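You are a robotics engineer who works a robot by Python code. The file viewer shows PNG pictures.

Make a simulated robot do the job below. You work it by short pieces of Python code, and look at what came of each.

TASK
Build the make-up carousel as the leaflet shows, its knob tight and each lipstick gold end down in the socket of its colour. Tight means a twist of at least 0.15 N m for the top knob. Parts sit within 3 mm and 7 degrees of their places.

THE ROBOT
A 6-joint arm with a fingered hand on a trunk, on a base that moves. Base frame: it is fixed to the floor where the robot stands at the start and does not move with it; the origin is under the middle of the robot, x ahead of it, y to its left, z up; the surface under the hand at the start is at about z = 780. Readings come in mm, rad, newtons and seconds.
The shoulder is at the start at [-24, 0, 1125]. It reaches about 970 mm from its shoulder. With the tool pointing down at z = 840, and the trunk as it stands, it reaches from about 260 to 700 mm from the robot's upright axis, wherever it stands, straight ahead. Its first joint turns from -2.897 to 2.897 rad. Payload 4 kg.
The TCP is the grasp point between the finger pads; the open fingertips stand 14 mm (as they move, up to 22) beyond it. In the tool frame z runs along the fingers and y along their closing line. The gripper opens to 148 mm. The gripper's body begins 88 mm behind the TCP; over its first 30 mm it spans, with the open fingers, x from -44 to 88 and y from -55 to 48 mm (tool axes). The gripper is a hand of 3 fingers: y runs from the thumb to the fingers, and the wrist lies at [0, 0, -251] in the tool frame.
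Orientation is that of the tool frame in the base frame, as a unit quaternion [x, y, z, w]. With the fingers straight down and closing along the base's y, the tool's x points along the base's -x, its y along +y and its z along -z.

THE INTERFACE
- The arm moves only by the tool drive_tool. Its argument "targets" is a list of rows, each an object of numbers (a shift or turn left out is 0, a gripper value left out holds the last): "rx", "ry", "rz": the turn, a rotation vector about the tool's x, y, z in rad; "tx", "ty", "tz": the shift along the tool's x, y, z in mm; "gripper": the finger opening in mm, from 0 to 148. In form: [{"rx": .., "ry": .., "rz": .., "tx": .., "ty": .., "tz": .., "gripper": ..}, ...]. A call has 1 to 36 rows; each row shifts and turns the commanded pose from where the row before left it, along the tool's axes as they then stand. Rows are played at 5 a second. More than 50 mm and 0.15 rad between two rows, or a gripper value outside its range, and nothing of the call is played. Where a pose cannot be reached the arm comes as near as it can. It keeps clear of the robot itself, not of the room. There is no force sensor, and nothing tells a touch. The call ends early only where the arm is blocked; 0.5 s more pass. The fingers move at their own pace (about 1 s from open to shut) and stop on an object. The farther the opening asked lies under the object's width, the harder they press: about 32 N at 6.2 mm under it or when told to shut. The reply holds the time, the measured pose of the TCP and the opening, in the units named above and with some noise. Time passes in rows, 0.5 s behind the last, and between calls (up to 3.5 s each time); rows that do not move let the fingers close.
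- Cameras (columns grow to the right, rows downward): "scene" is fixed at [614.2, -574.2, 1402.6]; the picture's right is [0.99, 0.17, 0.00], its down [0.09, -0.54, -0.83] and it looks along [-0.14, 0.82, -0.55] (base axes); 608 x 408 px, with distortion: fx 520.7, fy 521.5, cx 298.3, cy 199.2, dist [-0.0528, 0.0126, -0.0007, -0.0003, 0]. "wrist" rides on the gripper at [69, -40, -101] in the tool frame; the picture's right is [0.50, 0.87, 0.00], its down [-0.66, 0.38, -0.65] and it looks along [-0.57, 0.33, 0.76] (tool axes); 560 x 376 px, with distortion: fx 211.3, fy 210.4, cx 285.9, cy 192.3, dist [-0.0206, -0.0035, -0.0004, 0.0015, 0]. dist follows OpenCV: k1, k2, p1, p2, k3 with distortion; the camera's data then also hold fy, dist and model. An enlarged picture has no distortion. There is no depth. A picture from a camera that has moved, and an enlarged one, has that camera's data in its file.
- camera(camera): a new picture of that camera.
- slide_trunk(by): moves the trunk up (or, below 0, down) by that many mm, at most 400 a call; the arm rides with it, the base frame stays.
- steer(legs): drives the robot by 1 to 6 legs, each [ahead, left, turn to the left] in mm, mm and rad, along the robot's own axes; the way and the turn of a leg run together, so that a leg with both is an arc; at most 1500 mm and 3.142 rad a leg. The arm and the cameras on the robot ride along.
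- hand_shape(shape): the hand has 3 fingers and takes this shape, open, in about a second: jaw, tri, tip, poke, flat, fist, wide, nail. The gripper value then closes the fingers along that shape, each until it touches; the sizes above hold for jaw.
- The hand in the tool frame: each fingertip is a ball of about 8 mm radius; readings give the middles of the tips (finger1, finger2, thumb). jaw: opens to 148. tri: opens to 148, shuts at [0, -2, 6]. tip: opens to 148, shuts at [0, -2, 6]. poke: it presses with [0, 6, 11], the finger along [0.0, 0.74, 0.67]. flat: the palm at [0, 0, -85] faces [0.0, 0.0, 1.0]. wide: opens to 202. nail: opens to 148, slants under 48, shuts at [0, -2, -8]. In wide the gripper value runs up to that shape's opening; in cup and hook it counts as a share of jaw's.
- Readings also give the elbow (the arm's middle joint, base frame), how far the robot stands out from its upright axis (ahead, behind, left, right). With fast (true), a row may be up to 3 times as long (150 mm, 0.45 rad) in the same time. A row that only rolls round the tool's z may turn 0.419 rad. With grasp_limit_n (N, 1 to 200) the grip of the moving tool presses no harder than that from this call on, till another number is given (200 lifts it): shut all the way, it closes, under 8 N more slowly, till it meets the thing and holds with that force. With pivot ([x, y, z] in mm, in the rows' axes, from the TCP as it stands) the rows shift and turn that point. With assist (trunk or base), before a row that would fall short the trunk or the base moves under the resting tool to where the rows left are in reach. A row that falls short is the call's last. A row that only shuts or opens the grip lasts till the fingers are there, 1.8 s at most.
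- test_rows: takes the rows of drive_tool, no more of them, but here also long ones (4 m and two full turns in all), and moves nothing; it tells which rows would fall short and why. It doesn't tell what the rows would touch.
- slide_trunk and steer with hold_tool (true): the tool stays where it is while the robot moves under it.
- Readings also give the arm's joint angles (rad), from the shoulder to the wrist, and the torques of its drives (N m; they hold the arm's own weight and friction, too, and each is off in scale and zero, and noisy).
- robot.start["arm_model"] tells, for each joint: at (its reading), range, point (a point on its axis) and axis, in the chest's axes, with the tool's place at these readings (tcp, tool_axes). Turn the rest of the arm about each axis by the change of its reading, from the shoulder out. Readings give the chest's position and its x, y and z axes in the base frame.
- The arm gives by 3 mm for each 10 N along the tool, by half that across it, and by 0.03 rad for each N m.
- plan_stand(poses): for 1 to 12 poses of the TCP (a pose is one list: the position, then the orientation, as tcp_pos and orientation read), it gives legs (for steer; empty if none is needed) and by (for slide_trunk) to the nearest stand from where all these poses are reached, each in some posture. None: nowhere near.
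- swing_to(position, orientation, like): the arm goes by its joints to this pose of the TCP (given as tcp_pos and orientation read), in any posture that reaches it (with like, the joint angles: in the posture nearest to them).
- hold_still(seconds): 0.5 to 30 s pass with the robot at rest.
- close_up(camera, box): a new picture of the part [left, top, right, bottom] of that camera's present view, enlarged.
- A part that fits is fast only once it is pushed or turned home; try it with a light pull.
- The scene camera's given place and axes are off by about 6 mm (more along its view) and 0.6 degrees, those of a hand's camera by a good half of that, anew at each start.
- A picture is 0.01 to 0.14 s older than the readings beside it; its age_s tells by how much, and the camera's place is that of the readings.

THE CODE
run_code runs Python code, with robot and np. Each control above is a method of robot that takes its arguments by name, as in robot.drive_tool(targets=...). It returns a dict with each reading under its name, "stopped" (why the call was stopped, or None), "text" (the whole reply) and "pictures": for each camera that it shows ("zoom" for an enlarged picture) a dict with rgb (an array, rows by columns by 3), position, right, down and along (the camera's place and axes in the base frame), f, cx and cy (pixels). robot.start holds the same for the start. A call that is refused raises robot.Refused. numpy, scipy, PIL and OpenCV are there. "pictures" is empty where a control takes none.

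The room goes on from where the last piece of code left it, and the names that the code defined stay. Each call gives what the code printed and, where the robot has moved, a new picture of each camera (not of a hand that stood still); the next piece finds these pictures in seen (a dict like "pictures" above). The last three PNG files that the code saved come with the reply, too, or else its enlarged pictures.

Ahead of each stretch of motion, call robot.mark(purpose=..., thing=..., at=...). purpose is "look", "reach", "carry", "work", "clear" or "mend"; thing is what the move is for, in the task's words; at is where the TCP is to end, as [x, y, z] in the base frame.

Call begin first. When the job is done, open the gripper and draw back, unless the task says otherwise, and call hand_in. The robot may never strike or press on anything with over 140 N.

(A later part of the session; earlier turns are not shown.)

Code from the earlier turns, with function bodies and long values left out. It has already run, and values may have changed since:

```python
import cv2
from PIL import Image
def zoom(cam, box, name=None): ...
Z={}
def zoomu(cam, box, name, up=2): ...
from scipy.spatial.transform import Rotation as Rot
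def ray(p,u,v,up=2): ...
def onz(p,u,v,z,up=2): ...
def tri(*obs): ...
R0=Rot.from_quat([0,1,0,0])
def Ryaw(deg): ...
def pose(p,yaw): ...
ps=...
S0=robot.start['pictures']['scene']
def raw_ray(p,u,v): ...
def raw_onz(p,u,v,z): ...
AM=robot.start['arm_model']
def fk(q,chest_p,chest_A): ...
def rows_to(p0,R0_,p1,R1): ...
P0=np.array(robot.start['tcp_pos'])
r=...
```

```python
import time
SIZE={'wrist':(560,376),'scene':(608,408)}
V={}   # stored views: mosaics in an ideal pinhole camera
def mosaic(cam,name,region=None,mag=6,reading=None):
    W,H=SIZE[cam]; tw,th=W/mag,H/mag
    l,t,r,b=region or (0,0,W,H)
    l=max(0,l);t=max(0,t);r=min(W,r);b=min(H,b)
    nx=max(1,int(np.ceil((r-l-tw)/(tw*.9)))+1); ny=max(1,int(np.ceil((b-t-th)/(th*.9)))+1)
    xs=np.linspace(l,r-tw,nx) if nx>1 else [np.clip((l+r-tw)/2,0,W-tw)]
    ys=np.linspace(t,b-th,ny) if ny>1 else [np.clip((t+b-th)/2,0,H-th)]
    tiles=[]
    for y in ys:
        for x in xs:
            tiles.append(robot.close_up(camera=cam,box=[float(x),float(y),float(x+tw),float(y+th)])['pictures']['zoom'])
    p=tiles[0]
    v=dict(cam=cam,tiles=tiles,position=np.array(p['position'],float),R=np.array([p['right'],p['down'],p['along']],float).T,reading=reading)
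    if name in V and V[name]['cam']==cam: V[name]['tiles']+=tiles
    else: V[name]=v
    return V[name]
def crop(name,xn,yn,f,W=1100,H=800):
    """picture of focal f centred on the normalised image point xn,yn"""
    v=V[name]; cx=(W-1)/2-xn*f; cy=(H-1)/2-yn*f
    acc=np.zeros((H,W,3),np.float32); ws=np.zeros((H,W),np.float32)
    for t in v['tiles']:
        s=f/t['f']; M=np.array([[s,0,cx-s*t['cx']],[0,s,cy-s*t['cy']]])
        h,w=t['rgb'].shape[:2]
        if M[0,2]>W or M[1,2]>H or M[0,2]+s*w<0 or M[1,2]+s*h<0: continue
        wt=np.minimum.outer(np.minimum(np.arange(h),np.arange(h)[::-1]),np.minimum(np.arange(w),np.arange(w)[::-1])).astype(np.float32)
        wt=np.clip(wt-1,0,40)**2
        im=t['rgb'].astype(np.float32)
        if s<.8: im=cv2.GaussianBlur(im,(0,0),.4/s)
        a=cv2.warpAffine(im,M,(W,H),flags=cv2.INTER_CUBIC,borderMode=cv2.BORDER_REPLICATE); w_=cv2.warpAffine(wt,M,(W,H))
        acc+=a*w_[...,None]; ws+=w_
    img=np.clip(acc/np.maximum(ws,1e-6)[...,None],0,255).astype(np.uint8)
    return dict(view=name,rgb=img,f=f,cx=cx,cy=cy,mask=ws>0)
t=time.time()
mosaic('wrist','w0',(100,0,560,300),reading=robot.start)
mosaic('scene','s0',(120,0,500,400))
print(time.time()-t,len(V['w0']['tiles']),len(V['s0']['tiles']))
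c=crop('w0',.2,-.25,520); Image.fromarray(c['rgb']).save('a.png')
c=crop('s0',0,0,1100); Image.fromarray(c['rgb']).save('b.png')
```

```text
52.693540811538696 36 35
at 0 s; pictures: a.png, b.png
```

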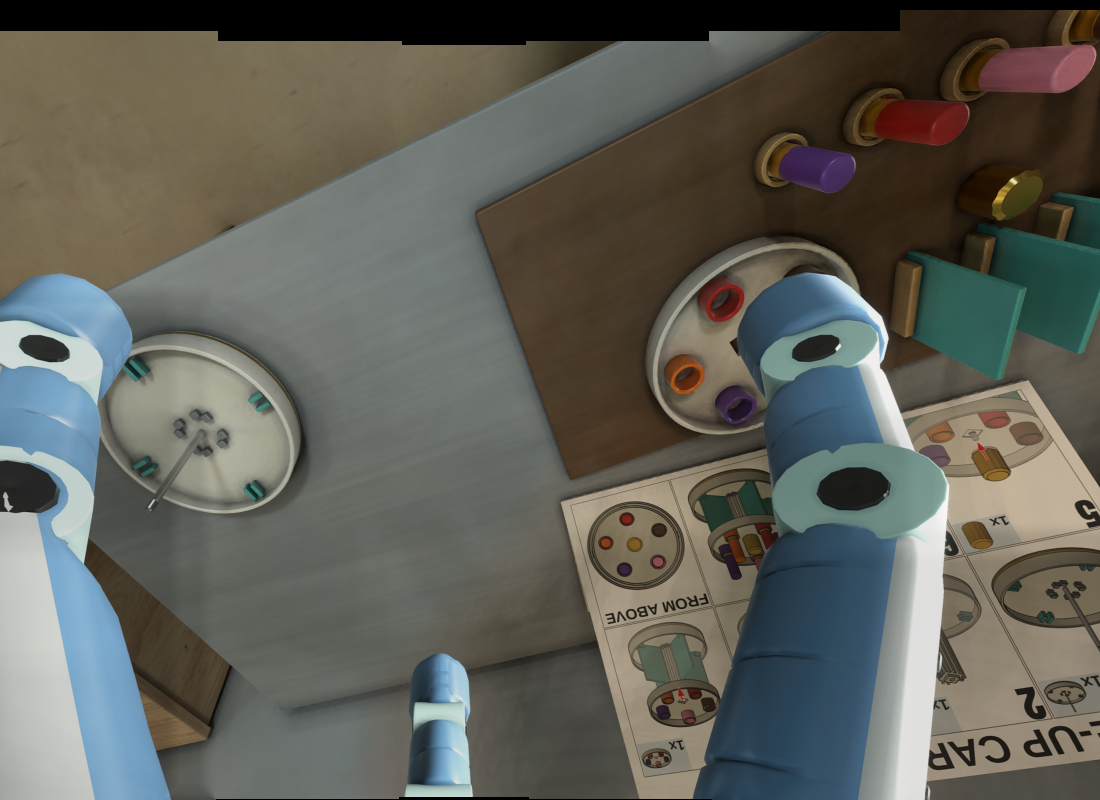

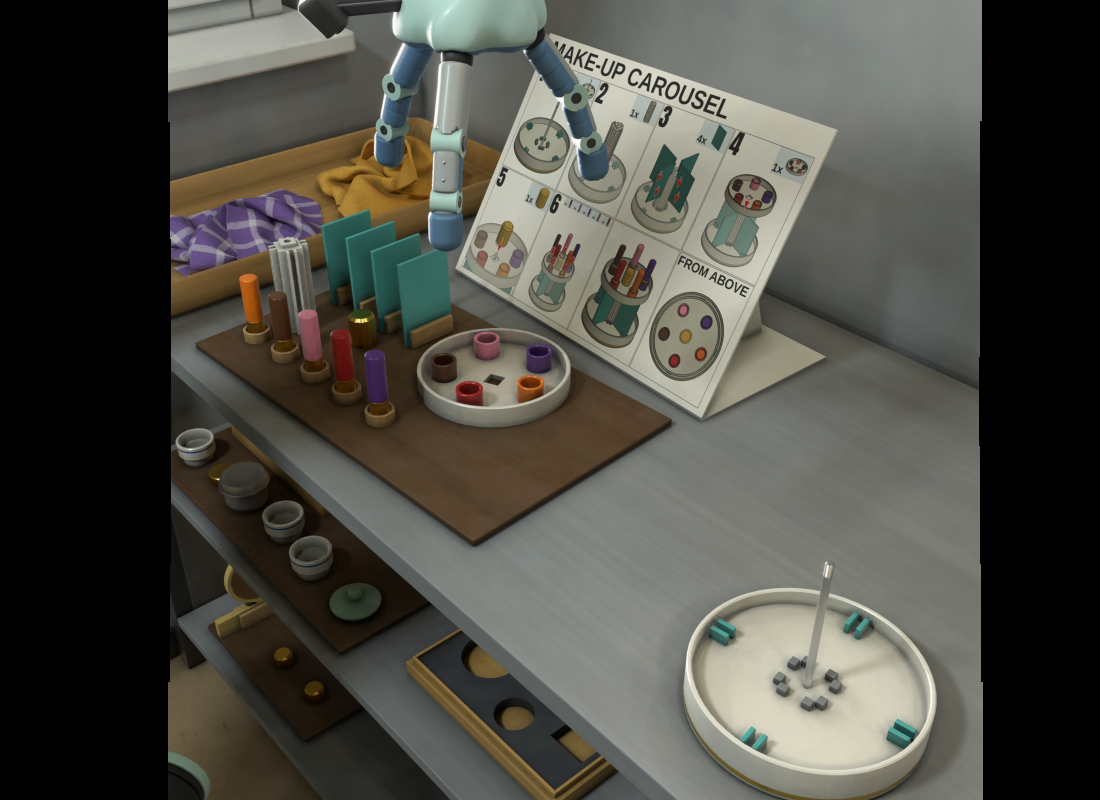

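```python
robot.mark(purpose='reach',thing='centre post (one stand for mat and carousel)',at=[562,13,1120])
r=robot.steer(legs=[[115,-95,0]])
print(r['text']); LAST=r
```

```text
time_s: 1.8
tcp_pos: [561.2, 13.5, 1119.7]
orientation: [0.0, 1.0, 0.0, 0.0]
finger_gap: 147.8
shape: jaw
fingertips: [[70.8, 40.8, 5.6], [-71.2, 40.5, 5.4], [0.2, -81.5, 6.1]]
joint angles: [-0.244, 0.182, 0.0, 1.662, -0.035, 1.171, -1.314]
joint torques: [0.69, -16.83, -0.24, -8.65, 0.21, 0.01, -0.15]
elbow: [234.9, -68.4, 1469.6]
trunk travel left (down, up): [-275.0, 42.0]
robot x, y, heading: [112.3, -96.1, 0.0]
stands out: [530.0, 278.0, 348.0, 260.0]
chest position: [60.3, -93.9, 1131.0]
chest axes: [[0.9912, 0.0, -0.1326], [0.0, 1.0, 0.0003], [0.1326, -0.0003, 0.9912]]
at 2 s; pictures: scene, wrist
```

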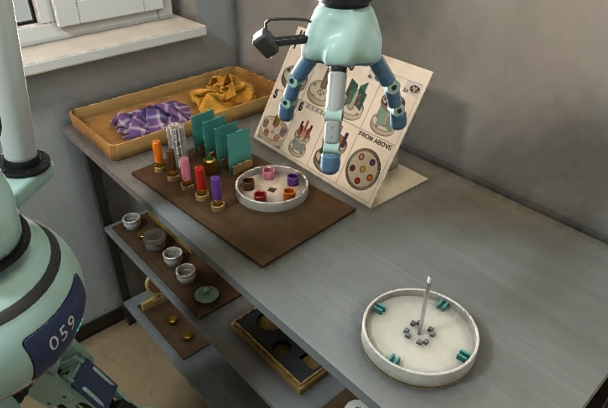

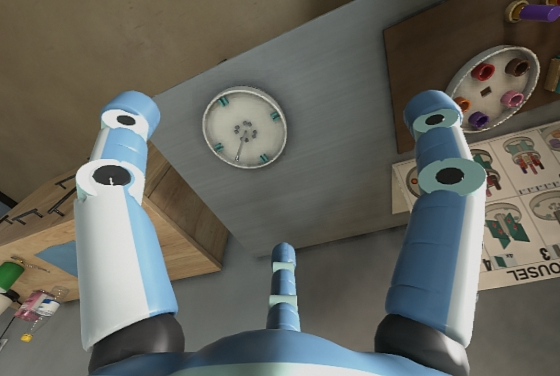

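```python
mosaic('wrist','w1',(195,80,295,175),reading=LAST)
mosaic('wrist','w1',(375,0,560,175),reading=LAST)
mosaic('scene','s1',(245,0,420,180),reading=LAST)
print(V['w1']['position'],V['w1']['R'].round(4).tolist()); print(V['w0']['position'],V['w0']['R'].round(4).tolist())
print(LAST['orientation'],LAST['tcp_pos'])
def look3(name,X,f,W=1100,H=800):
    v=V[name]; c=v['R'].T@(np.array(X)-v['position']); return crop(name,c[0]/c[2],c[1]/c[2],f,W,H)
Z['w1_base']=c=look3('w1',[705,-4,800],1900); Image.fromarray(c['rgb']).save('a.png')
Z['w1_tray']=c=look3('w1',[395,366,800],1700); Image.fromarray(c['rgb']).save('b.png')
Z['s1_hand']=c=look3('s1',[550,13,1170],2200); Image.fromarray(c['rgb']).save('c.png')
```

```text
[ 491.6  -26.7 1221.7] [[-0.4991, 0.6568, 0.5653], [0.8665, 0.3766, 0.3276], [0.0023, 0.6533, -0.7571]]
[ 377.2   68.7 1221.7] [[-0.4998, 0.655, 0.5668], [0.8661, 0.3774, 0.3278], [0.0007, 0.6547, -0.7558]]
[0.0, 1.0, 0.0, 0.0] [561.2, 13.5, 1119.7]
at 2 s; pictures: a.png, b.png, c.png
```

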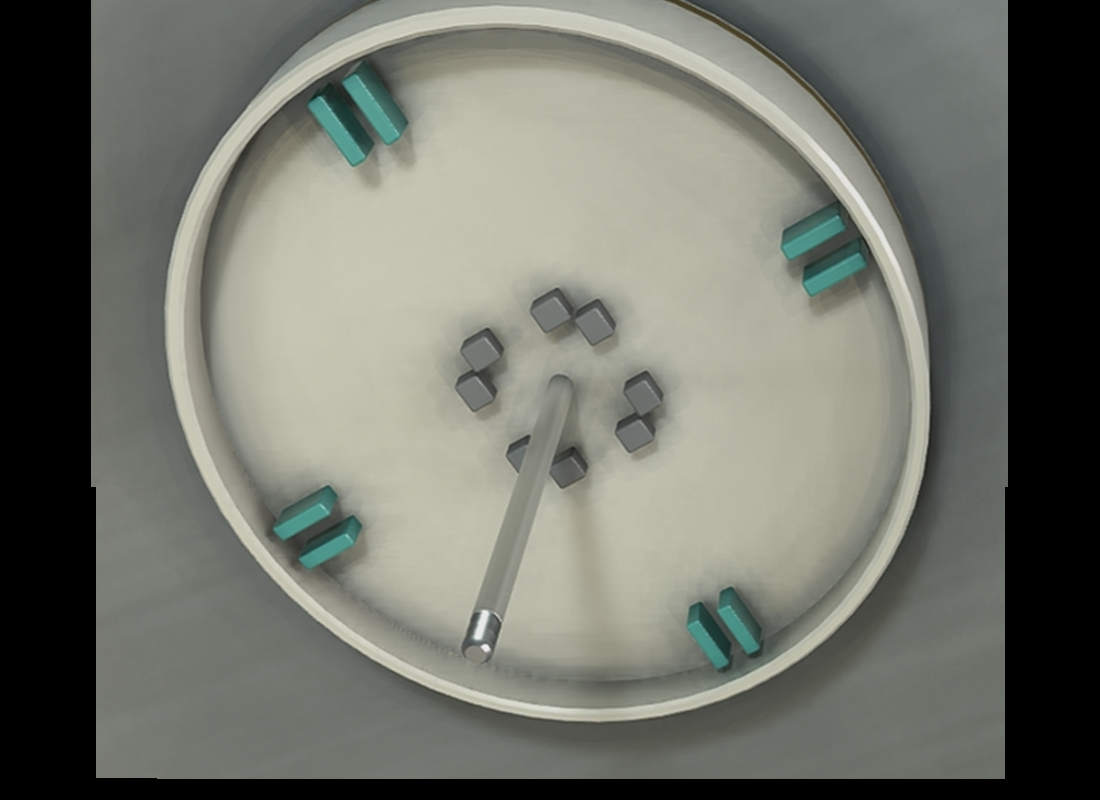

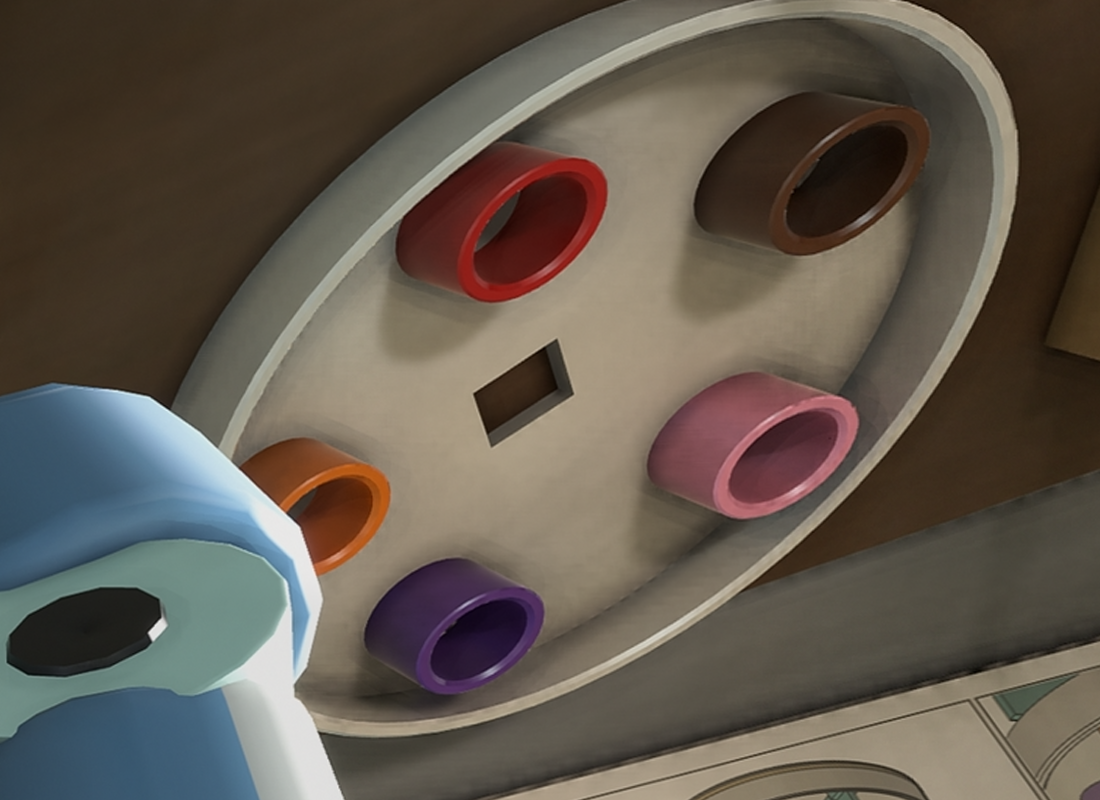

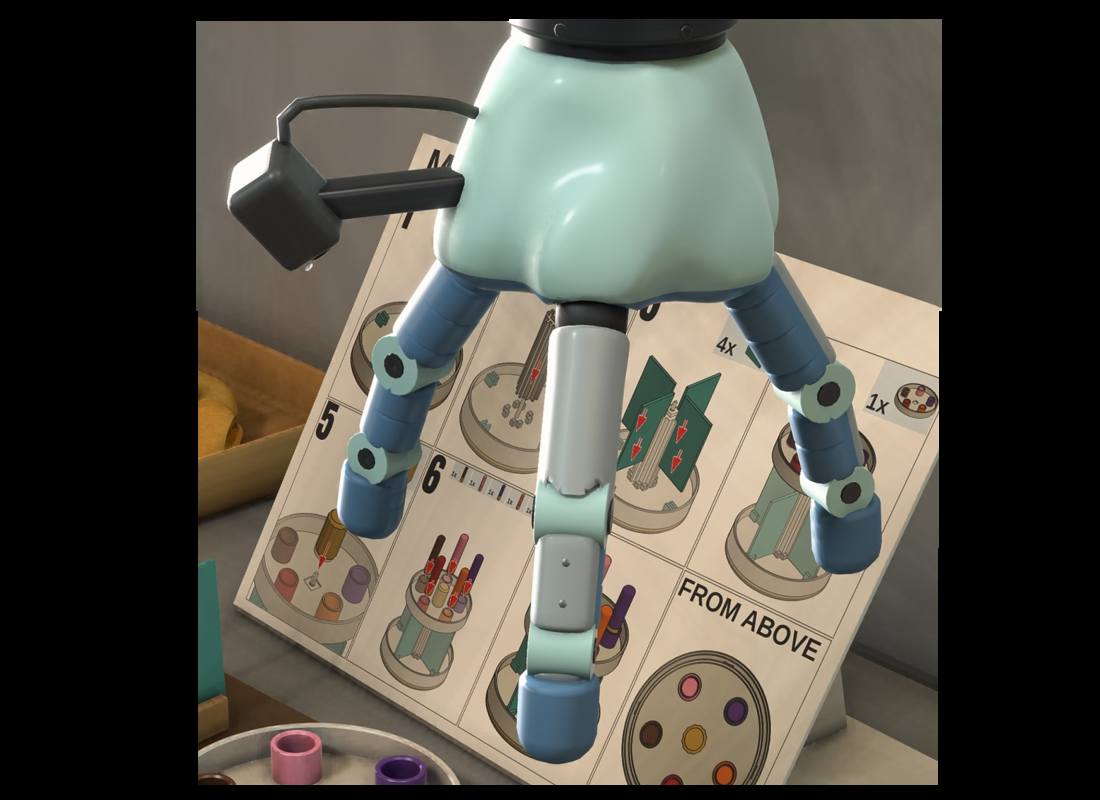

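```python
UP={k:2 for k in Z}; UP.update(w1_base=1,w1_tray=1,s1_hand=1)
for k in ['w1_base','w1_tray']:
    v=V['w1']; Z[k].update(position=v['position'],right=v['R'][:,0],down=v['R'][:,1],along=v['R'][:,2])
def tri(*obs):
    A=np.zeros((3,3));b=np.zeros(3);rs=[]
    for n,u,v in obs:
        o,d=ray(Z[n],u,v,UP[n]);M=np.eye(3)-np.outer(d,d);A+=M;b+=M@o;rs.append((o,M))
    X=np.linalg.solve(A,b)
    return X,[round(float(np.linalg.norm(M@(X-o))),2) for o,M in rs]
C=tri(('s_basemid',595,487),('w1_base',561,384))[0];print(C)
def rel(X): d=X-C; return np.hypot(d[0],d[1]).round(1),np.degrees(np.arctan2(d[1],d[0])).round(1),X[2].round(1)
for a,b in [((520,338),(595,326)),((437,427),(551,313)),((455,490),(480,352)),((600,573),(473,394)),((682,568),(0,0)),((762,474),(567,471)),((738,412),(634,437))]:
    print(rel(onz(Z['s_basemid'],*a,801)))
print('w1 pegs',[rel(onz(Z['w1_base'],*b,801,1)) for b in [(595,326),(551,313),(480,352),(473,394),(567,471),(634,437),(644,396)]])
print('guide',tri(('s_basemid',850,89),('w1_base',738,624)),tri(('s_basemid',920,124),('w1_base',708,638)))
for uv in [(126,124),(85,163),(850,89),(920,124),(880,60),(825,118),(84,98),(170,149)]: print(uv,rel(onz(Z['s_basemid'],*uv,804)))
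for uv in [(217,360),(978,460),(540,116),(690,685)]: print('rim',rel(onz(Z['s_base'],*uv,817)))
print('hole',[tri(('s_tray',*a),('w1_tray',*b)) for a,b in [((582,465),(574,395)),((667,488),(491,446)),((622,534),(473,394)),((537,512),(557,339))]])
print('sock',[tri(('s_tray',*a),('w1_tray',*b)) for a,b in [((555,249),(786,455)),((301,381),(851,181)),((453,553),(533,229)),((868,327),(481,640))]])
for uv in [(141,440),(1056,420),(600,191),(600,675)]: print('trim',onz(Z['s_tray'],*uv,809))
print('post')
for uv in [(332,123),(358,180),(503,158),(474,101)]: print('core',onz(Z['s_post'],*uv,888))
for uv in [(362,106),(381,146),(466,130),(448,93),(392,117),(438,115)]: print('spig',onz(Z['s_post'],*uv,891))
for uv in [(412,188),(427,186),(455,181),(470,179),(309,165),(301,148),(532,128),(523,112)]: print('rib',onz(Z['s_post'],*uv,888))
print('rib foot',onz(Z['s_post'],479,675,785))
```

```text
[704.35  -2.62 791.88]
(np.float64(17.7), np.float64(123.8), np.float64(801.0))
(np.float64(20.2), np.float64(-174.6), np.float64(801.0))
(np.float64(21.4), np.float64(-146.8), np.float64(801.0))
(np.float64(22.0), np.float64(-92.3), np.float64(801.0))
(np.float64(21.4), np.float64(-65.6), np.float64(801.0))
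(np.float64(19.2), np.float64(-8.5), np.float64(801.0))
(np.float64(17.9), np.float64(22.5), np.float64(801.0))
w1 pegs [(np.float64(21.6), np.float64(178.2), np.float64(801.0)), (np.float64(21.5), np.float64(-154.6), np.float64(801.0)), (np.float64(20.0), np.float64(-97.7), np.float64(801.0)), (np.float64(19.2), np.float64(-65.9), np.float64(801.0)), (np.float64(17.8), np.float64(31.7), np.float64(801.0)), (np.float64(19.7), np.float64(93.0), np.float64(801.0)), (np.float64(21.0), np.float64(123.8), np.float64(801.0))]
guide (array([736.81,  61.3 , 802.6 ]), [0.47, 0.47]) (array([745.21,  56.78, 801.88]), [0.85, 0.85])
(126, 124) (np.float64(72.3), np.float64(145.8), np.float64(804.0))
(85, 163) (np.float64(72.6), np.float64(153.1), np.float64(804.0))
(850, 89) (np.float64(70.8), np.float64(62.6), np.float64(804.0))
(920, 124) (np.float64(71.1), np.float64(54.6), np.float64(804.0))
(880, 60) (np.float64(78.1), np.float64(61.9), np.float64(804.0))
(825, 118) (np.float64(64.0), np.float64(62.9), np.float64(804.0))
(84, 98) (np.float64(79.0), np.float64(145.8), np.float64(804.0))
(170, 149) (np.float64(65.6), np.float64(145.5), np.float64(804.0))
rim (np.float64(89.9), np.float64(-166.5), np.float64(817.0))
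rim (np.float64(86.0), np.float64(-14.8), np.float64(817.0))
rim (np.float64(75.7), np.float64(99.5), np.float64(817.0))
rim (np.float64(96.1), np.float64(-80.2), np.float64(817.0))
hole [(array([387.58, 383.88, 785.  ]), [0.56, 0.56]), (array([404.1 , 377.99, 785.66]), [0.52, 0.52]), (array([399.57, 362.03, 785.67]), [0.67, 0.67]), (array([383.04, 367.46, 784.97]), [0.49, 0.49])]
sock [(array([375.54, 418.96, 807.79]), [0.43, 0.43]), (array([340.54, 371.01, 805.24]), [0.27, 0.27]), (array([379.14, 322.06, 804.98]), [0.18, 0.18]), (array([435.15, 404.26, 806.26]), [0.31, 0.31])]
trim [319.82 341.69 809.  ]
trim [473.03 374.52 809.  ]
trim [379.15 438.69 809.  ]
trim [412.31 284.6  809.  ]
post
core [136.21 446.41 888.  ]
core [149.65 424.76 888.  ]
core [172.06 437.75 888.  ]
core [158.36 459.67 888.  ]
spig [141.69 448.18 891.  ]
spig [151.27 432.86 891.  ]
spig [163.95 441.77 891.  ]
spig [155.12 456.08 891.  ]
spig [148.77 444.69 891.  ]
spig [156.69 446.9  891.  ]
rib [160.37 423.3  888.  ]
rib [162.72 424.53 888.  ]
rib [166.92 427.31 888.  ]
rib [169.28 428.54 888.  ]
rib [138.68 429.11 888.  ]
rib [134.61 435.54 888.  ]
rib [172.84 450.55 888.  ]
rib [168.86 456.72 888.  ]
rib foot [157.78 427.35 785.  ]
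at 2 s; pictures: none, as the robot has not moved
```

```python
src = r'''
from scipy.ndimage import map_coordinates, gaussian_filter
PRM={};PRI={}
def par(n,v,s):
    PRM[n]=float(v);PRI[n]=(float(v),float(s))
def pars(pre,**kw):
    for k,(v,s) in kw.items(): par(pre+'.'+k,v,s)
def par6(pre,st,sr):
    for a in 'xyz': par(pre+'.t'+a,0,st); par(pre+'.r'+a,0,sr)
class Rec(dict):
    def __init__(s,d): s.d=d; s.used=set()
    def __getitem__(s,k): s.used.add(k); return s.d[k]
def rv2m(v): return cv2.Rodrigues(np.array(v,float))[0]
def Rz(deg):
    a=np.radians(deg);c,s=np.cos(a),np.sin(a);return np.array([[c,-s,0],[s,c,0],[0,0,1.]])
def get6(P,pre): return np.array([P[pre+'.t'+a] for a in 'xyz']),rv2m([P[pre+'.r'+a] for a in 'xyz'])
def handpose(P,h):
    p,R=HP[h]; t,dR=get6(P,'h_'+h); return p+t,dR@R
def campose(P,name):
    v=V[name]
    if v['cam']=='scene':
        t,dR=get6(P,'sc'); return v['position']+t,v['R']@dR
    p,R=handpose(P,v['hand']); t,dR=get6(P,'wm')
    return p+R@(MNT_T+t),R@MNT_R@dR
def objpose(P,inst):
    I=INST[inst]
    if I['mode']=='fn': return I['fn'](P)
    t=np.array([P[inst+'.x'],P[inst+'.y'],P[inst+'.z']]); R=rv2m([P[inst+'.ax'],P[inst+'.ay'],0])@Rz(P[inst+'.yaw'])
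    return t,R
def worldpose(P,inst,view):
    t,R=objpose(P,inst)
    if INST[inst]['mode']=='hand':
        p,Rh=handpose(P,V[view]['hand']); Rh=Rh@FLIP; return p+Rh@t,Rh@R
    return t,R
FLIP=np.diag([-1.,1,-1])
def inst(name,model,x,y,z,yaw=0,mode='world',s=(8,8,5,5,1e-5)):
    INST[name]=dict(model=model,mode=mode)
    pars(name,x=(x,s[0]),y=(y,s[1]),z=(z,s[2]),yaw=(yaw,s[3]),ax=(0,s[4]),ay=(0,s[4]))
class G:
    def __init__(s): s.boxes=[];s.cyls=[];s.segs=[];s.circs=[];s.sils=[]
    def box(s,c,h,yaw=0,top=True,bot=True,vert=True,n=(3,3,3)):
        c=np.array(c,float);h=np.array(h,float);R=Rz(yaw);c=R@c;s.boxes.append((c,h,R))
        for ax in range(3):
            o=[i for i in range(3) if i!=ax]
            for a in(-1,1):
                for b in(-1,1):
                    if ax==2 and not vert: continue
                    if ax<2 and ((b>0 and not top) or (b<0 and not bot)): continue
                    if n[ax]==0: continue
                    u=np.zeros(3);u[o[0]]=a*h[o[0]];u[o[1]]=b*h[o[1]];e=np.zeros(3);e[ax]=h[ax]
                    s.segs.append((c+R@(u-e),c+R@(u+e),n[ax]))
    def cyl(s,x,y,r,z0,z1,rin=0): s.cyls.append((x,y,r,z0,z1,rin))
    def circ(s,x,y,z,r,n): s.circs.append((x,y,z,r,n))
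    def sil(s,x,y,r,z0,z1,n): s.sils.append((x,y,r,z0,z1,n))
    def samples(s,cam):
        Ps=[];Ts=[]
        for a,b,n in s.segs:
            a=np.array(a,float);b=np.array(b,float);u=(.12+.76*(np.arange(n)+.5)/n)[:,None];Ps.append(a+u*(b-a));Ts.append(np.tile((b-a)/np.linalg.norm(b-a),(n,1)))
        for x,y,z,r,n in s.circs:
            a=np.arange(n)*2*np.pi/n;Ps.append(np.c_[x+r*np.cos(a),y+r*np.sin(a),np.full(n,z)]);Ts.append(np.c_[-np.sin(a),np.cos(a),np.zeros(n)])
        for x,y,r,z0,z1,n in s.sils:
            d=np.hypot(cam[0]-x,cam[1]-y);a0=np.arctan2(cam[1]-y,cam[0]-x);da=np.arccos(min(.999,r/d));zz=z0+(z1-z0)*(np.arange(n)+.5)/n
            for a in(a0+da,a0-da): Ps.append(np.c_[np.full(n,x+r*np.cos(a)),np.full(n,y+r*np.sin(a)),zz]);Ts.append(np.tile([0,0,1.],(n,1)))
        return np.vstack(Ps),np.vstack(Ts)
    def hides(s,X,cam,eps=.12):
        D=cam-X;L=np.linalg.norm(D,axis=1);D=D/L[:,None];hid=np.zeros(len(X),bool)
        with np.errstate(all='ignore'):
            for c,h,R in s.boxes:
                x=(X-c)@R;d=D@R;t1=(-(h-eps)-x)/d;t2=((h-eps)-x)/d
                lo=np.maximum(np.minimum(t1,t2).max(1),0);hi=np.minimum(np.maximum(t1,t2).min(1),L);hid|=hi>lo
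            for x0,y0,r,z0,z1,rin in s.cyls:
                x=X[:,:2]-[x0,y0];d=D[:,:2];a=(d*d).sum(1);b=(x*d).sum(1)
                def iv(rr):
                    q=b*b-a*((x*x).sum(1)-rr*rr);ok=q>0;q=np.sqrt(np.maximum(q,0));return np.where(ok,(-b-q)/a,1e9),np.where(ok,(-b+q)/a,-1e9)
                t1=(z0+eps-X[:,2])/D[:,2];t2=(z1-eps-X[:,2])/D[:,2];lo,hi=iv(r-eps)
                lo=np.maximum(np.maximum(lo,np.minimum(t1,t2)),0);hi=np.minimum(np.minimum(hi,np.maximum(t1,t2)),L);h=hi>lo
                if rin>0: l2,h2=iv(rin+eps);h&=~((l2<=lo)&(h2>=hi))
                hid|=h
        return hid
def project(P,view,ins,sel=None,f=None):
    cp,cR=campose(P,view);t,R=worldpose(P,ins,view);g=MODEL[INST[ins]['model']](P)
    X,T=g.samples(R.T@(cp-t))
    if sel is not None: X=X[sel];T=T[sel]
    Xw=X@R.T+t;c=(Xw-cp)@cR;c2=c+T@R.T@cR*.1
    x=c[:,:2]/c[:,2:];x2=c2[:,:2]/c2[:,2:];tn=x2-x;tn/=np.linalg.norm(tn,axis=1)[:,None]+1e-12
    return x,tn,Xw,c[:,2]
def hand_spheres(view):
    v=V[view];h=v.get('hand')
    if h is None: return []
    p,R=handpose(PRM,h);S=[]
    for tip in HT[h]:
        tip=np.array(tip);r=np.hypot(*tip[:2]);u=np.array([tip[0]/r,tip[1]/r,0])
        way=FINGER(r,tip[2])
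        for (r0,z0,w0),(r1,z1,w1) in zip(way[:-1],way[1:]):
            for a in np.linspace(0,1,6): S.append((p+R@(u*(r0+a*(r1-r0))+[0,0,z0+a*(z1-z0)]),w0+a*(w1-w0)))
    if v['cam']=='scene':
        for z in range(-120,-420,-25): S.append((p+R@[0,0,z],56))
        S.append((p+R@[78,-45,-112],28)); S.append((p+R@[50,-29,-118],14))
    return S
def FINGER(r,z): return [(r+2,z-2,13),(r+4,z-24,15),(.55*r+28,z-54,17),(38,-88,16)]
def visible(view,ins,Xw):
    cp,_=campose(PRM,view);hid=np.zeros(len(Xw),bool)
    for o in set(V[view].get('has',[]))|{ins}:
        t,R=worldpose(PRM,o,view);g=MODEL[INST[o]['model']](PRM);hid|=g.hides((Xw-t)@R,R.T@(cp-t),.12 if o==ins else -.8)
    D=cp-Xw;L=np.linalg.norm(D,axis=1);D/=L[:,None]
    for c,r in hand_spheres(view):
        s=np.clip(((c-Xw)*D).sum(1),0,L);hid|=np.linalg.norm(Xw+s[:,None]*D-c,axis=1)<r
    return ~hid
OBS={}
def obs_crop(view,ins):
    x,tn,Xw,dep=project(PRM,view,ins);fn=np.median([t['f'] for t in V[view]['tiles']])
    f=min(fn,9*np.median(dep));lo=x.min(0);hi=x.max(0);lo=np.maximum(lo,[-1.45,-1]);hi=np.minimum(hi,[1.45,1]);m=12*f/np.median(dep)
    W,H=((hi-lo)*f+2*m).astype(int);c=crop(view,*((lo+hi)/2),f,int(W),int(H))
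    c['g']=[gaussian_filter(np.sqrt(c['rgb'][...,k].astype(np.float32)+8)*16,.9) for k in range(3)]
    c['m']=cv2.erode(c['mask'].astype(np.uint8),np.ones((9,9),np.uint8)).astype(np.float32);return c
def match(view,ins,rng,thr=1.5):
    o=OBS.setdefault((view,ins),{})
    if 'c' not in o: o['c']=obs_crop(view,ins)
    c=o['c'];x,tn,Xw,dep=project(PRM,view,ins);vis=visible(view,ins,Xw)&(dep>20)
    u=x*c['f']+[c['cx'],c['cy']];n=np.c_[-tn[:,1],tn[:,0]];Rpx=max(2.,rng*c['f']/np.median(dep))
    s=np.arange(-Rpx-1,Rpx+1.01,.25);pr=0
    for k in(-3,-1.5,0,1.5,3):
        q=u[:,None,:]+n[:,None,:]*s[None,:,None]+tn[:,None,:]*k
        pr=pr+np.stack([map_coordinates(g,[q[...,1],q[...,0]],order=1,mode='nearest') for g in c['g']],-1)/5
    gr=np.linalg.norm(pr[:,4:]-pr[:,:-4],axis=2);s=s[2:-2]
    pk=np.zeros_like(gr,bool);pk[:,1:-1]=(gr[:,1:-1]>=gr[:,2:])&(gr[:,1:-1]>gr[:,:-2])
    sc=np.where(pk&(gr>thr),gr**.7*np.exp(-.5*(s/(Rpx*.6))**2),0);j=sc.argmax(1);i=np.arange(len(j))
    ok=vis&(sc[i,j]>0)&(map_coordinates(c['m'],[u[:,1],u[:,0]],order=0)>.5)
    if 'excl' in o: ok&=~o['excl'](Xw,u)
    sel=np.where(ok)[0];q=u+n*s[j][:,None]
    o.update(sel=sel,q=((q-[c['cx'],c['cy']])/c['f'])[sel],n=n[sel],w=np.clip(gr[i,j][sel]/6,.25,1),vis=vis,rng=Rpx,mm=np.median(dep)/c['f'])
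def resid(P,key):
    o=OBS[key];x=project(P,key[0],key[1],o['sel'])[0];return ((x-o['q'])*o['n']).sum(1)*o['c']['f']
EXTRA=[]
def solve(keys=None,free=None,it=2):
    global COV,NAMES
    keys=[k for k in (keys or OBS) if len(OBS[k].get('sel',[]))>3]
    for _ in range(it):
        names=[n for n in PRM if PRI[n][1]>2e-5 and (free is None or free(n))];ix={n:i for i,n in enumerate(names)}
        A=np.diag([1/PRI[n][1]**2 for n in names]);b=np.array([-(PRM[n]-PRI[n][0])/PRI[n][1]**2 for n in names])
        for k in keys+EXTRA:
            fn=k if callable(k) else (lambda P,k=k:resid(P,k))
            rec=Rec(PRM);r=fn(rec);us=[n for n in rec.used if n in ix];J=np.zeros((len(r),len(us)))
            if not us: continue
            for j,n in enumerate(us):
                h=1e-5 if PRI[n][1]<.2 else 1e-3;v=PRM[n];PRM[n]=v+h;J[:,j]=(fn(PRM)-r)/h;PRM[n]=v
            if callable(k): w=np.ones(len(r))
            else:
                o=OBS[k];cs=max(.8,o['rng']*.3);w=o['w']/(1+(r/cs)**2)/1.0**2*min(1,60/len(r))
            ii=[ix[n] for n in us];A[np.ix_(ii,ii)]+=J.T@(J*w[:,None]);b[ii]-=J.T@(w*r)
        d=np.linalg.solve(A,b)
        for n in names: PRM[n]+=d[ix[n]]
    COV=np.linalg.inv(A);NAMES=ix
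def fit(keys,rngs=(2,1.2,.8,.6),free=None,allkeys=False):
    for rg in rngs:
        for k in keys: match(*k,rg)
        solve(None if allkeys else keys,free)
def report(keys=None):
    for k in keys or OBS:
        r=resid(PRM,k);print(k,len(r),'of',OBS[k]['vis'].sum(),'med %.2f px = %.2f mm'%(np.median(abs(r)),np.median(abs(r))*OBS[k]['mm']))
def show(*pre):
    for p in pre:
        print(p,' '.join('%s=%.*f(%.*f)'%(n[len(p)+1:],4 if PRI[n][1]<.2 else 2,PRM[n],4 if PRI[n][1]<.2 else 2,np.sqrt(COV[NAMES[n],NAMES[n]]) if n in NAMES else 0) for n in PRM if n.startswith(p+'.') and PRI[n][1]>2e-5))
def overlay(view,insts,fn,X=None,span=None,W=1100,H=800,allpts=False):
    if isinstance(insts,str): insts=[insts]
    pr=[project(PRM,view,i) for i in insts]
    if X is None:
        x=np.vstack([p[0] for p in pr]);lo=x.min(0);hi=x.max(0);ce=(lo+hi)/2;f=.88*min(W/(hi-lo)[0],H/(hi-lo)[1])
    else:
        cp,cR=campose(PRM,view);c=cR.T@(np.array(X)-cp);ce=c[:2]/c[2];f=W*c[2]/span
    c=crop(view,*ce,f,W,H);im=c['rgb'].copy()
    for i,(x,tn,Xw,dep) in zip(insts,pr):
        vis=visible(view,i,Xw)|allpts;u=x*f+[c['cx'],c['cy']]
        for a,t in zip(u[vis],tn[vis]):
            if abs(a).max()<5000: cv2.line(im,tuple(((a-4*t)*16).astype(int).tolist()),tuple(((a+4*t)*16).astype(int).tolist()),(255,0,255) if not INST[i]['model'].startswith('lip') else (0,255,0),1,cv2.LINE_AA,4)
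    if fn: Image.fromarray(im).save(fn)
    c['ov']=im
    return c
def cray(c,u,v):
    cp,cR=campose(PRM,c['view']);d=cR@np.array([(u-c['cx'])/c['f'],(v-c['cy'])/c['f'],1]);return cp,d/np.linalg.norm(d)
def conz(c,u,v,z):
    o,d=cray(c,u,v);return o+d*(z-o[2])/d[2]
'''
open('fw.py','w').write(src); exec(src)
INST={};MODEL={};HP={};HT={}
# nominal mount of the wrist camera
al=np.array([-np.cos(np.radians(30)),np.sin(np.radians(30)),0]); 
for n in ['w0','w1']:
    Rt=Rot.from_quat(V[n]['reading']['orientation']).as_matrix()
    print((Rt.T@V[n]['R']).round(4).tolist(),Rt.T@(V[n]['position']-V[n]['reading']['tcp_pos']))
print(np.degrees(np.arctan2(.6547,.7558)),np.degrees(np.arctan2(.6533,.7571)))
```

```text
[[0.4998, -0.655, -0.5668], [0.8661, 0.3774, 0.3278], [-0.0007, -0.6547, 0.7558]] [  69.7  -39.9 -101.4]
[[0.4991, -0.6568, -0.5653], [0.8665, 0.3766, 0.3276], [-0.0023, -0.6533, 0.7571]] [  69.6  -40.2 -102. ]
40.9002383238431 40.790840162668474
at 2 s; pictures: none, as the robot has not moved
```

```python
th=np.radians(40.8);c30=np.cos(np.radians(30))
MNT_R=np.array([[.5,c30,0],[-c30*np.cos(th),.5*np.cos(th),-np.sin(th)],[-c30*np.sin(th),.5*np.sin(th),np.cos(th)]]).T
MNT_T=np.array([69.4,-40.,-101.4])
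def orth(R): u,s,vt=np.linalg.svd(R); return u@vt
def reg_hand(h,wview,reading):
    v=V[wview];R=orth(v['R'])@MNT_R.T;p1=v['position']-R@MNT_T;p2=np.array(reading['tcp_pos'])
    HP[h]=((p1+p2)/2,R);HT[h]=reading['fingertips'];par6('h_'+h,.3,.0015);v['hand']=h
    return p1-p2,(Rot.from_matrix(R)*Rot.from_quat(reading['orientation']).inv()).as_rotvec()*1000
for n in V: V[n]['R']=orth(V[n]['R'])
par6('sc',5,.008);par6('wm',2.5,.005)
print(reg_hand('0','w0',robot.start),reg_hand('1','w1',LAST));V['s0']['hand']='0';V['s1']['hand']='1'
pars('B',pa=(17,2),pb=(10,2),ph=(6,2),pw=(3,1),g0=(64,3),g1=(79,3),gy=(4.7,1),gw=(1.5,.5),gh=(10,2),rr=(3,.5),rh=(120,5),R=(86,3),Ri=(83,3),H=(22,5))
def m_base(P):
    g=G()
    for k in range(4):
        for s in(-1,1):
            g.box([P['B.pa'],s*P['B.pb'],P['B.ph']/2],[P['B.pw'],P['B.pw'],P['B.ph']/2],90*k,n=(2,2,1))
            g.box([(P['B.g0']+P['B.g1'])/2,s*P['B.gy'],P['B.gh']/2],[(P['B.g1']-P['B.g0'])/2,P['B.gw'],P['B.gh']/2],90*k,n=(4,1,2))
    g.cyl(0,0,P['B.rr'],0,P['B.rh']);g.sil(0,0,P['B.rr'],4,P['B.rh']-12,20)
    g.cyl(0,0,P['B.R'],-10,P['B.H'],P['B.Ri']);g.circ(0,0,P['B.H'],P['B.R'],48);g.circ(0,0,P['B.H'],P['B.Ri'],48)
    return g
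pars('P',c=(13,1),L=(104,4),sp=(8,1),sh=(4,2),hr=(4,.7),ro=(19.5,2),si=(2.5,.7),so=(5,.7))
def m_post(P):
    g=G();L=P['P.L'];c=P['P.c']
    g.box([0,0,L/2],[c,c,L/2],n=(6,6,10));g.box([0,0,L+P['P.sh']/2],[P['P.sp'],P['P.sp'],P['P.sh']/2],n=(5,5,1));g.circ(0,0,L+P['P.sh'],P['P.hr'],16)
    for k in range(4):
        for s in(-1,1): g.box([(c+P['P.ro'])/2,s*(P['P.si']+P['P.so'])/2,L/2],[(P['P.ro']-c)/2,(P['P.so']-P['P.si'])/2,L/2],90*k,n=(2,1,8))
    g.segs=[q for q in g.segs if not (abs(q[0][2]-q[1][2])>50 and abs(max(abs(q[0][0]),abs(q[0][1]))-c)<1e-6 and min(abs(q[0][0]),abs(q[0][1]))<c-2)]
    return g
pars('D',w=(32.5,2),t=(2,.5),h=(100,3))
def m_div(P):
    g=G();g.box([0,0,P['D.h']/2],[P['D.w'],P['D.t'],P['D.h']/2],n=(14,1,18));return g
pars('T',R=(77,3),Ri=(74,3),H=(22,4),fl=(4,2),hs=(8.5,1),sR=(50,3),so=(13.5,1),si=(10.5,1),sh=(20,3),a0=(0,30))
COL=['pink','brown','red','orange','purple']
def m_tray(P):
    g=G();g.cyl(0,0,P['T.R'],-P['T.fl'],P['T.H'],P['T.Ri']);g.circ(0,0,P['T.H'],P['T.R'],48);g.circ(0,0,P['T.H'],P['T.Ri'],48);g.circ(0,0,-P['T.fl'],P['T.R'],48)
    g.cyl(0,0,P['T.R'],-P['T.fl'],0,12.5);h=P['T.hs']
    for k in range(4): g.segs.append((Rz(90*k)@[h,-h,0],Rz(90*k)@[h,h,0],8))
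    for k in range(5):
        x,y,_=Rz(P['T.a0']+72*k)@[P['T.sR'],0,0];g.cyl(x,y,P['T.so'],0,P['T.sh'],P['T.si'])
        g.circ(x,y,P['T.sh'],P['T.so'],16);g.circ(x,y,P['T.sh'],P['T.si'],16);g.circ(x,y,0,P['T.so'],16);g.sil(x,y,P['T.so'],2,P['T.sh']-2,4)
    return g
pars('L',r=(9.5,1),h=(72,3),g=(22,3))
def m_lip(P):
    g=G();r=P['L.r'];g.cyl(0,0,r,0,P['L.h']-1);g.sil(0,0,r,P['L.g']+1,P['L.h']-3,14);g.circ(0,0,P['L.h']-1,r-.6,24);g.circ(0,0,P['L.g'],r,24);return g
pars('K',r=(14.5,1),h=(36,3),rt=(11.5,1))
def m_knob(P):
    g=G();r=P['K.r'];g.cyl(0,0,r,0,P['K.h']-3);g.sil(0,0,r,2,P['K.h']-5,10);g.circ(0,0,P['K.h'],P['K.rt'],32);g.circ(0,0,0,r,24);return g
MODEL.update(base=m_base,post=m_post,div=m_div,tray=m_tray,lip=m_lip,knob=m_knob)
inst('base','base',704.6,-3.3,793,58.5)
inst('post','post',154.2,442.2,784,31)
for i in range(4): inst('d%d'%(i+1),'div',265.8+(i-2)*36.5,473.6-(i-2)*26.2,785,53.5)
inst('tray','tray',393.5,372.8,786,71)
PRM['T.a0']=40.
for i,n in enumerate(['orange','brown','pink','red','purple']): inst(n,'lip',206.7+(i-2)*45.3,352.9-(i-2)*32.9,785,0,s=(8,8,5,1e-5,1e-5))
inst('knob','knob',237.1,424.4,785,0,s=(8,8,5,1e-5,1e-5))
ALL=list(INST)
for n in V: V[n]['has']=ALL
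overlay('s0','base','a.png');overlay('w1','base','b.png');overlay('s0',['post','d1','d2','d3','d4','tray','knob']+COL,'c.png');
```

```text
(array([-0.18,  0.24,  0.14]), array([ 1.51, -1.12, -0.2 ])) (array([-0.29, -0.08,  0.59]), array([ 1.91,  1.26, -1.02]))
at 2 s; pictures: a.png, b.png, c.png
```

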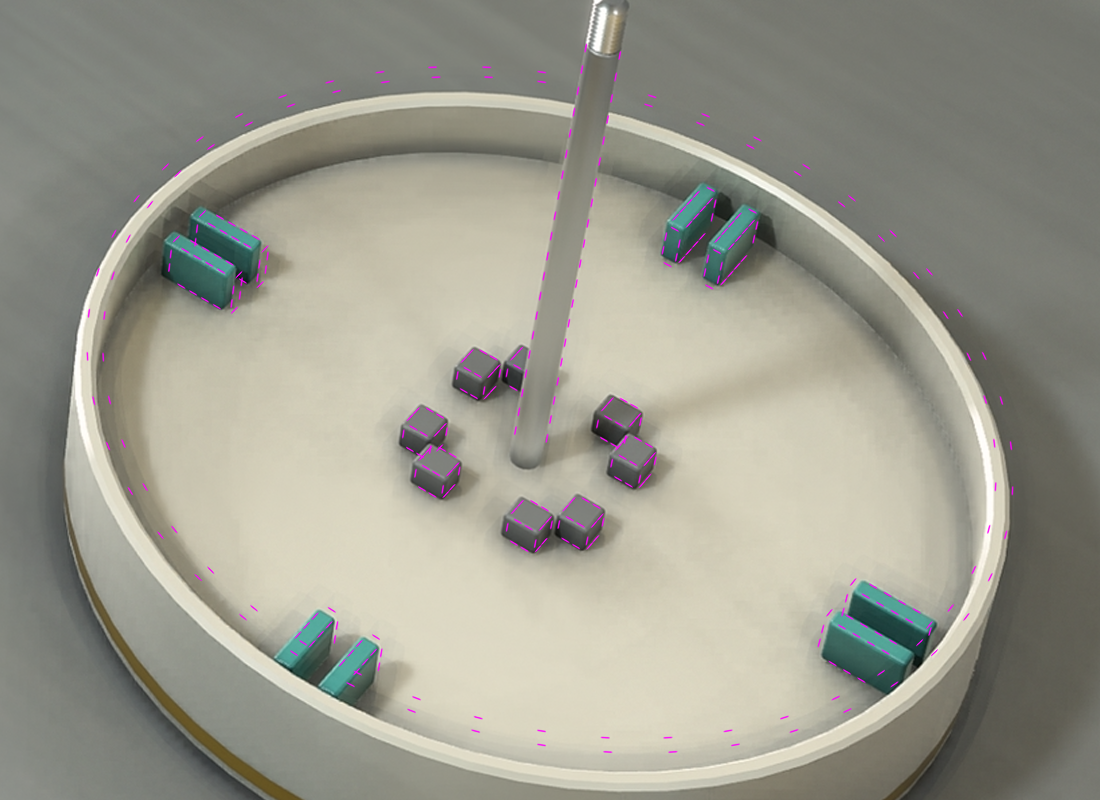

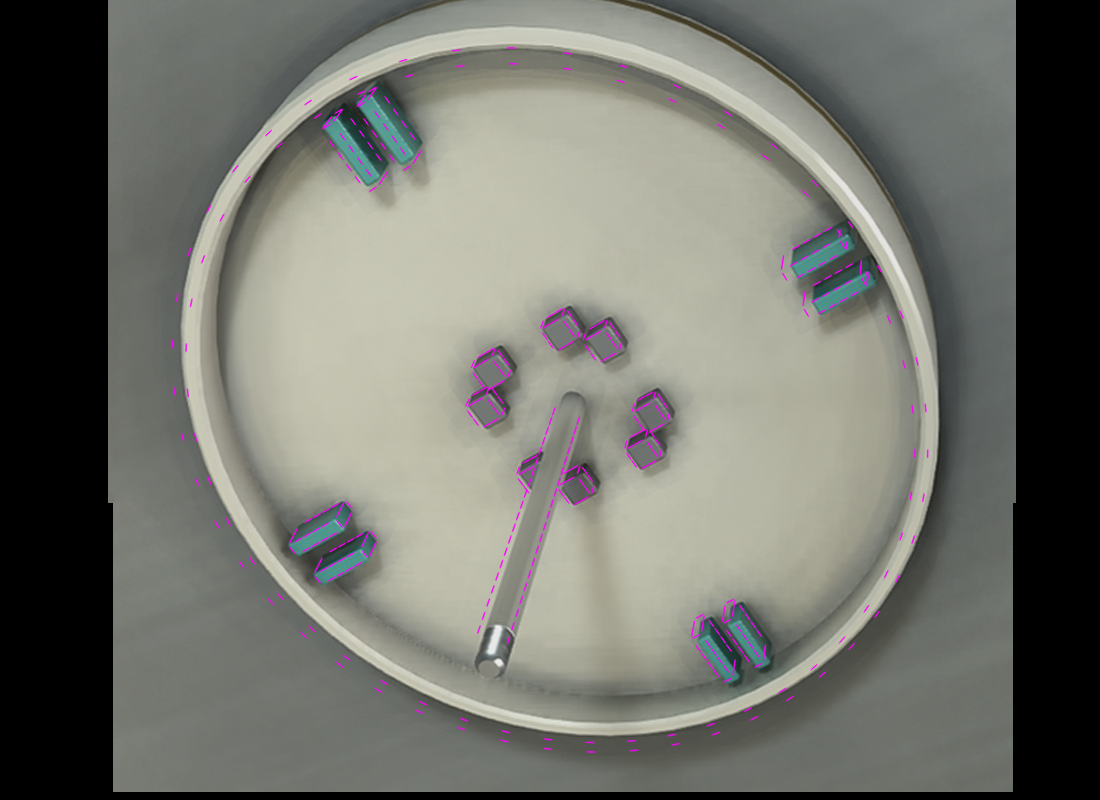

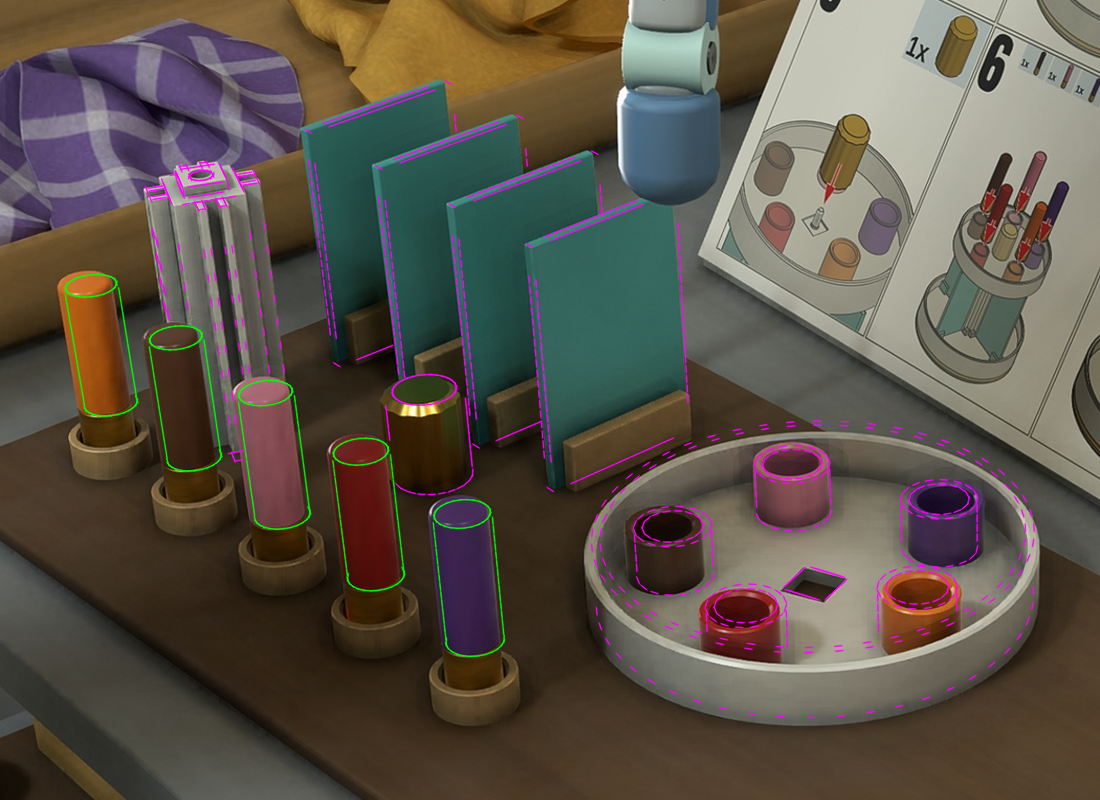

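```python
PRM.update({'B.H':16.,'B.g0':65.,'B.g1':80.,'T.H':17.,'T.sR':52.,'T.a0':39.,'D.w':32.})
par('mat.z',784,6)
ONMAT=['post','d1','d2','d3','d4','knob']
EXTRA[:]=[lambda P:np.array([(P[n+'.z']-P['mat.z'])/.1 for n in ONMAT]+[(P['tray.z']-P['T.fl']-P['mat.z'])/.1]+[(P[n+'.z']-P['mat.z'])/.1 for n in COL])]
def nobottom(Xw,u): return Xw[:,2]<808
keys=[('s0',n) for n in ALL]+[('w0',n) for n in ['base','d2','d3','d4','knob','pink','red','purple','tray']]+[('w1',n) for n in ['base','tray','purple']]
for k in keys:
    OBS[k]={}
    if k[1] in('d1','d2','d3','d4'): OBS[k]['excl']=lambda Xw,u: Xw[:,2]<PRM['mat.z']+3
t=time.time();fit(keys,(3,2.5,2,1.5,1,.8,.6));print(time.time()-t);report()
show('sc','wm','h_0','h_1','B','P','D','T','L','K','mat',*ALL)
overlay('s0','base','a.png');overlay('w1','tray','b.png');overlay('s0',['post','d1','d2','d3','d4','tray','knob']+COL,'c.png');
```

```text
28.363969087600708
('s0', 'base') 368 of 383 med 0.64 px = 0.16 mm
('s0', 'post') 168 of 174 med 0.24 px = 0.09 mm
('s0', 'd1') 69 of 75 med 0.47 px = 0.19 mm
('s0', 'd2') 54 of 70 med 0.91 px = 0.37 mm
('s0', 'd3') 60 of 75 med 0.74 px = 0.29 mm
('s0', 'd4') 59 of 92 med 0.79 px = 0.31 mm
('s0', 'tray') 379 of 379 med 0.51 px = 0.19 mm
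('s0', 'orange') 64 of 65 med 0.49 px = 0.19 mm
('s0', 'brown') 65 of 65 med 0.47 px = 0.17 mm
('s0', 'pink') 62 of 65 med 0.27 px = 0.10 mm
('s0', 'red') 62 of 66 med 0.28 px = 0.10 mm
('s0', 'purple') 63 of 65 med 0.27 px = 0.09 mm
('s0', 'knob') 64 of 65 med 0.49 px = 0.19 mm
('w0', 'base') 314 of 322 med 0.43 px = 0.17 mm
('w0', 'd2') 21 of 80 med 0.69 px = 0.20 mm
('w0', 'd3') 62 of 82 med 0.34 px = 0.10 mm
('w0', 'd4') 29 of 50 med 0.46 px = 0.14 mm
('w0', 'knob') 63 of 64 med 0.29 px = 0.08 mm
('w0', 'pink') 62 of 65 med 0.20 px = 0.05 mm
('w0', 'red') 62 of 65 med 0.23 px = 0.06 mm
('w0', 'purple') 64 of 65 med 0.28 px = 0.07 mm
('w0', 'tray') 165 of 249 med 1.19 px = 0.42 mm
('w1', 'base') 388 of 414 med 0.48 px = 0.18 mm
('w1', 'tray') 208 of 229 med 0.86 px = 0.29 mm
('w1', 'purple') 63 of 65 med 0.22 px = 0.05 mm
sc tx=-1.36(2.50) rx=-0.0002(0.0010) ty=9.19(2.55) ry=0.0001(0.0020) tz=-4.13(1.93) rz=-0.0009(0.0015)
wm tx=0.12(1.62) rx=-0.0022(0.0013) ty=-2.61(1.65) ry=0.0026(0.0019) tz=0.02(1.44) rz=0.0015(0.0021)
h_0 tx=-0.14(0.28) rx=-0.0002(0.0011) ty=0.12(0.27) ry=0.0017(0.0011) tz=0.05(0.24) rz=-0.0002(0.0011)
h_1 tx=0.13(0.28) rx=0.0006(0.0011) ty=-0.16(0.27) ry=-0.0017(0.0011) tz=-0.05(0.24) rz=0.0003(0.0011)
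B pa=16.76(0.10) pb=9.79(0.09) ph=5.32(0.24) pw=3.36(0.06) g0=64.31(0.21) g1=78.91(0.26) gy=4.61(0.06) gw=1.78(0.06) gh=9.37(0.22) rr=2.97(0.07) rh=120.00(5.00) R=83.65(0.27) Ri=83.32(0.27) H=15.45(0.23)
P c=13.02(0.13) L=102.15(0.78) sp=7.87(0.18) sh=4.43(0.21) hr=3.62(0.24) ro=20.06(0.15) si=2.49(0.15) so=5.35(0.14)
D w=32.81(0.14) t=1.80(0.04) h=98.46(0.42)
T R=78.43(0.23) Ri=74.29(0.22) H=16.34(0.19) fl=4.14(0.35) hs=8.37(0.16) sR=52.07(0.16) so=13.26(0.07) si=10.23(0.10) sh=19.60(0.18) a0=38.23(2.22)
L r=9.61(0.03) h=76.17(0.39) g=25.72(0.35)
K r=13.38(0.07) h=36.81(0.21) rt=11.11(0.06)
mat z=784.44(1.21)
base x=701.59(1.88) y=-3.83(1.81) z=799.57(1.29) yaw=58.56(0.14)
post x=155.11(1.95) y=445.17(2.33) z=784.44(1.22) yaw=33.03(0.40)
d1 x=191.25(1.91) y=531.01(2.06) z=784.43(1.22) yaw=56.11(0.49)
d2 x=227.99(1.85) y=504.49(1.99) z=784.44(1.22) yaw=53.60(0.34)
d3 x=264.93(1.79) y=478.72(1.91) z=784.41(1.22) yaw=54.16(0.23)
d4 x=301.34(1.75) y=450.81(1.85) z=784.45(1.22) yaw=53.49(0.34)
tray x=394.57(1.67) y=369.85(1.71) z=788.56(1.23) yaw=72.20(2.22)
orange x=119.25(1.86) y=413.57(1.88) z=784.44(1.22)
brown x=163.69(1.78) y=382.08(1.81) z=784.43(1.22)
pink x=208.56(1.72) y=350.35(1.72) z=784.41(1.22)
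red x=253.60(1.66) y=317.90(1.67) z=784.44(1.22)
purple x=298.53(1.63) y=285.54(1.64) z=784.47(1.22)
knob x=237.40(1.76) y=424.91(1.81) z=784.44(1.22)
at 2 s; pictures: a.png, b.png, c.png
```

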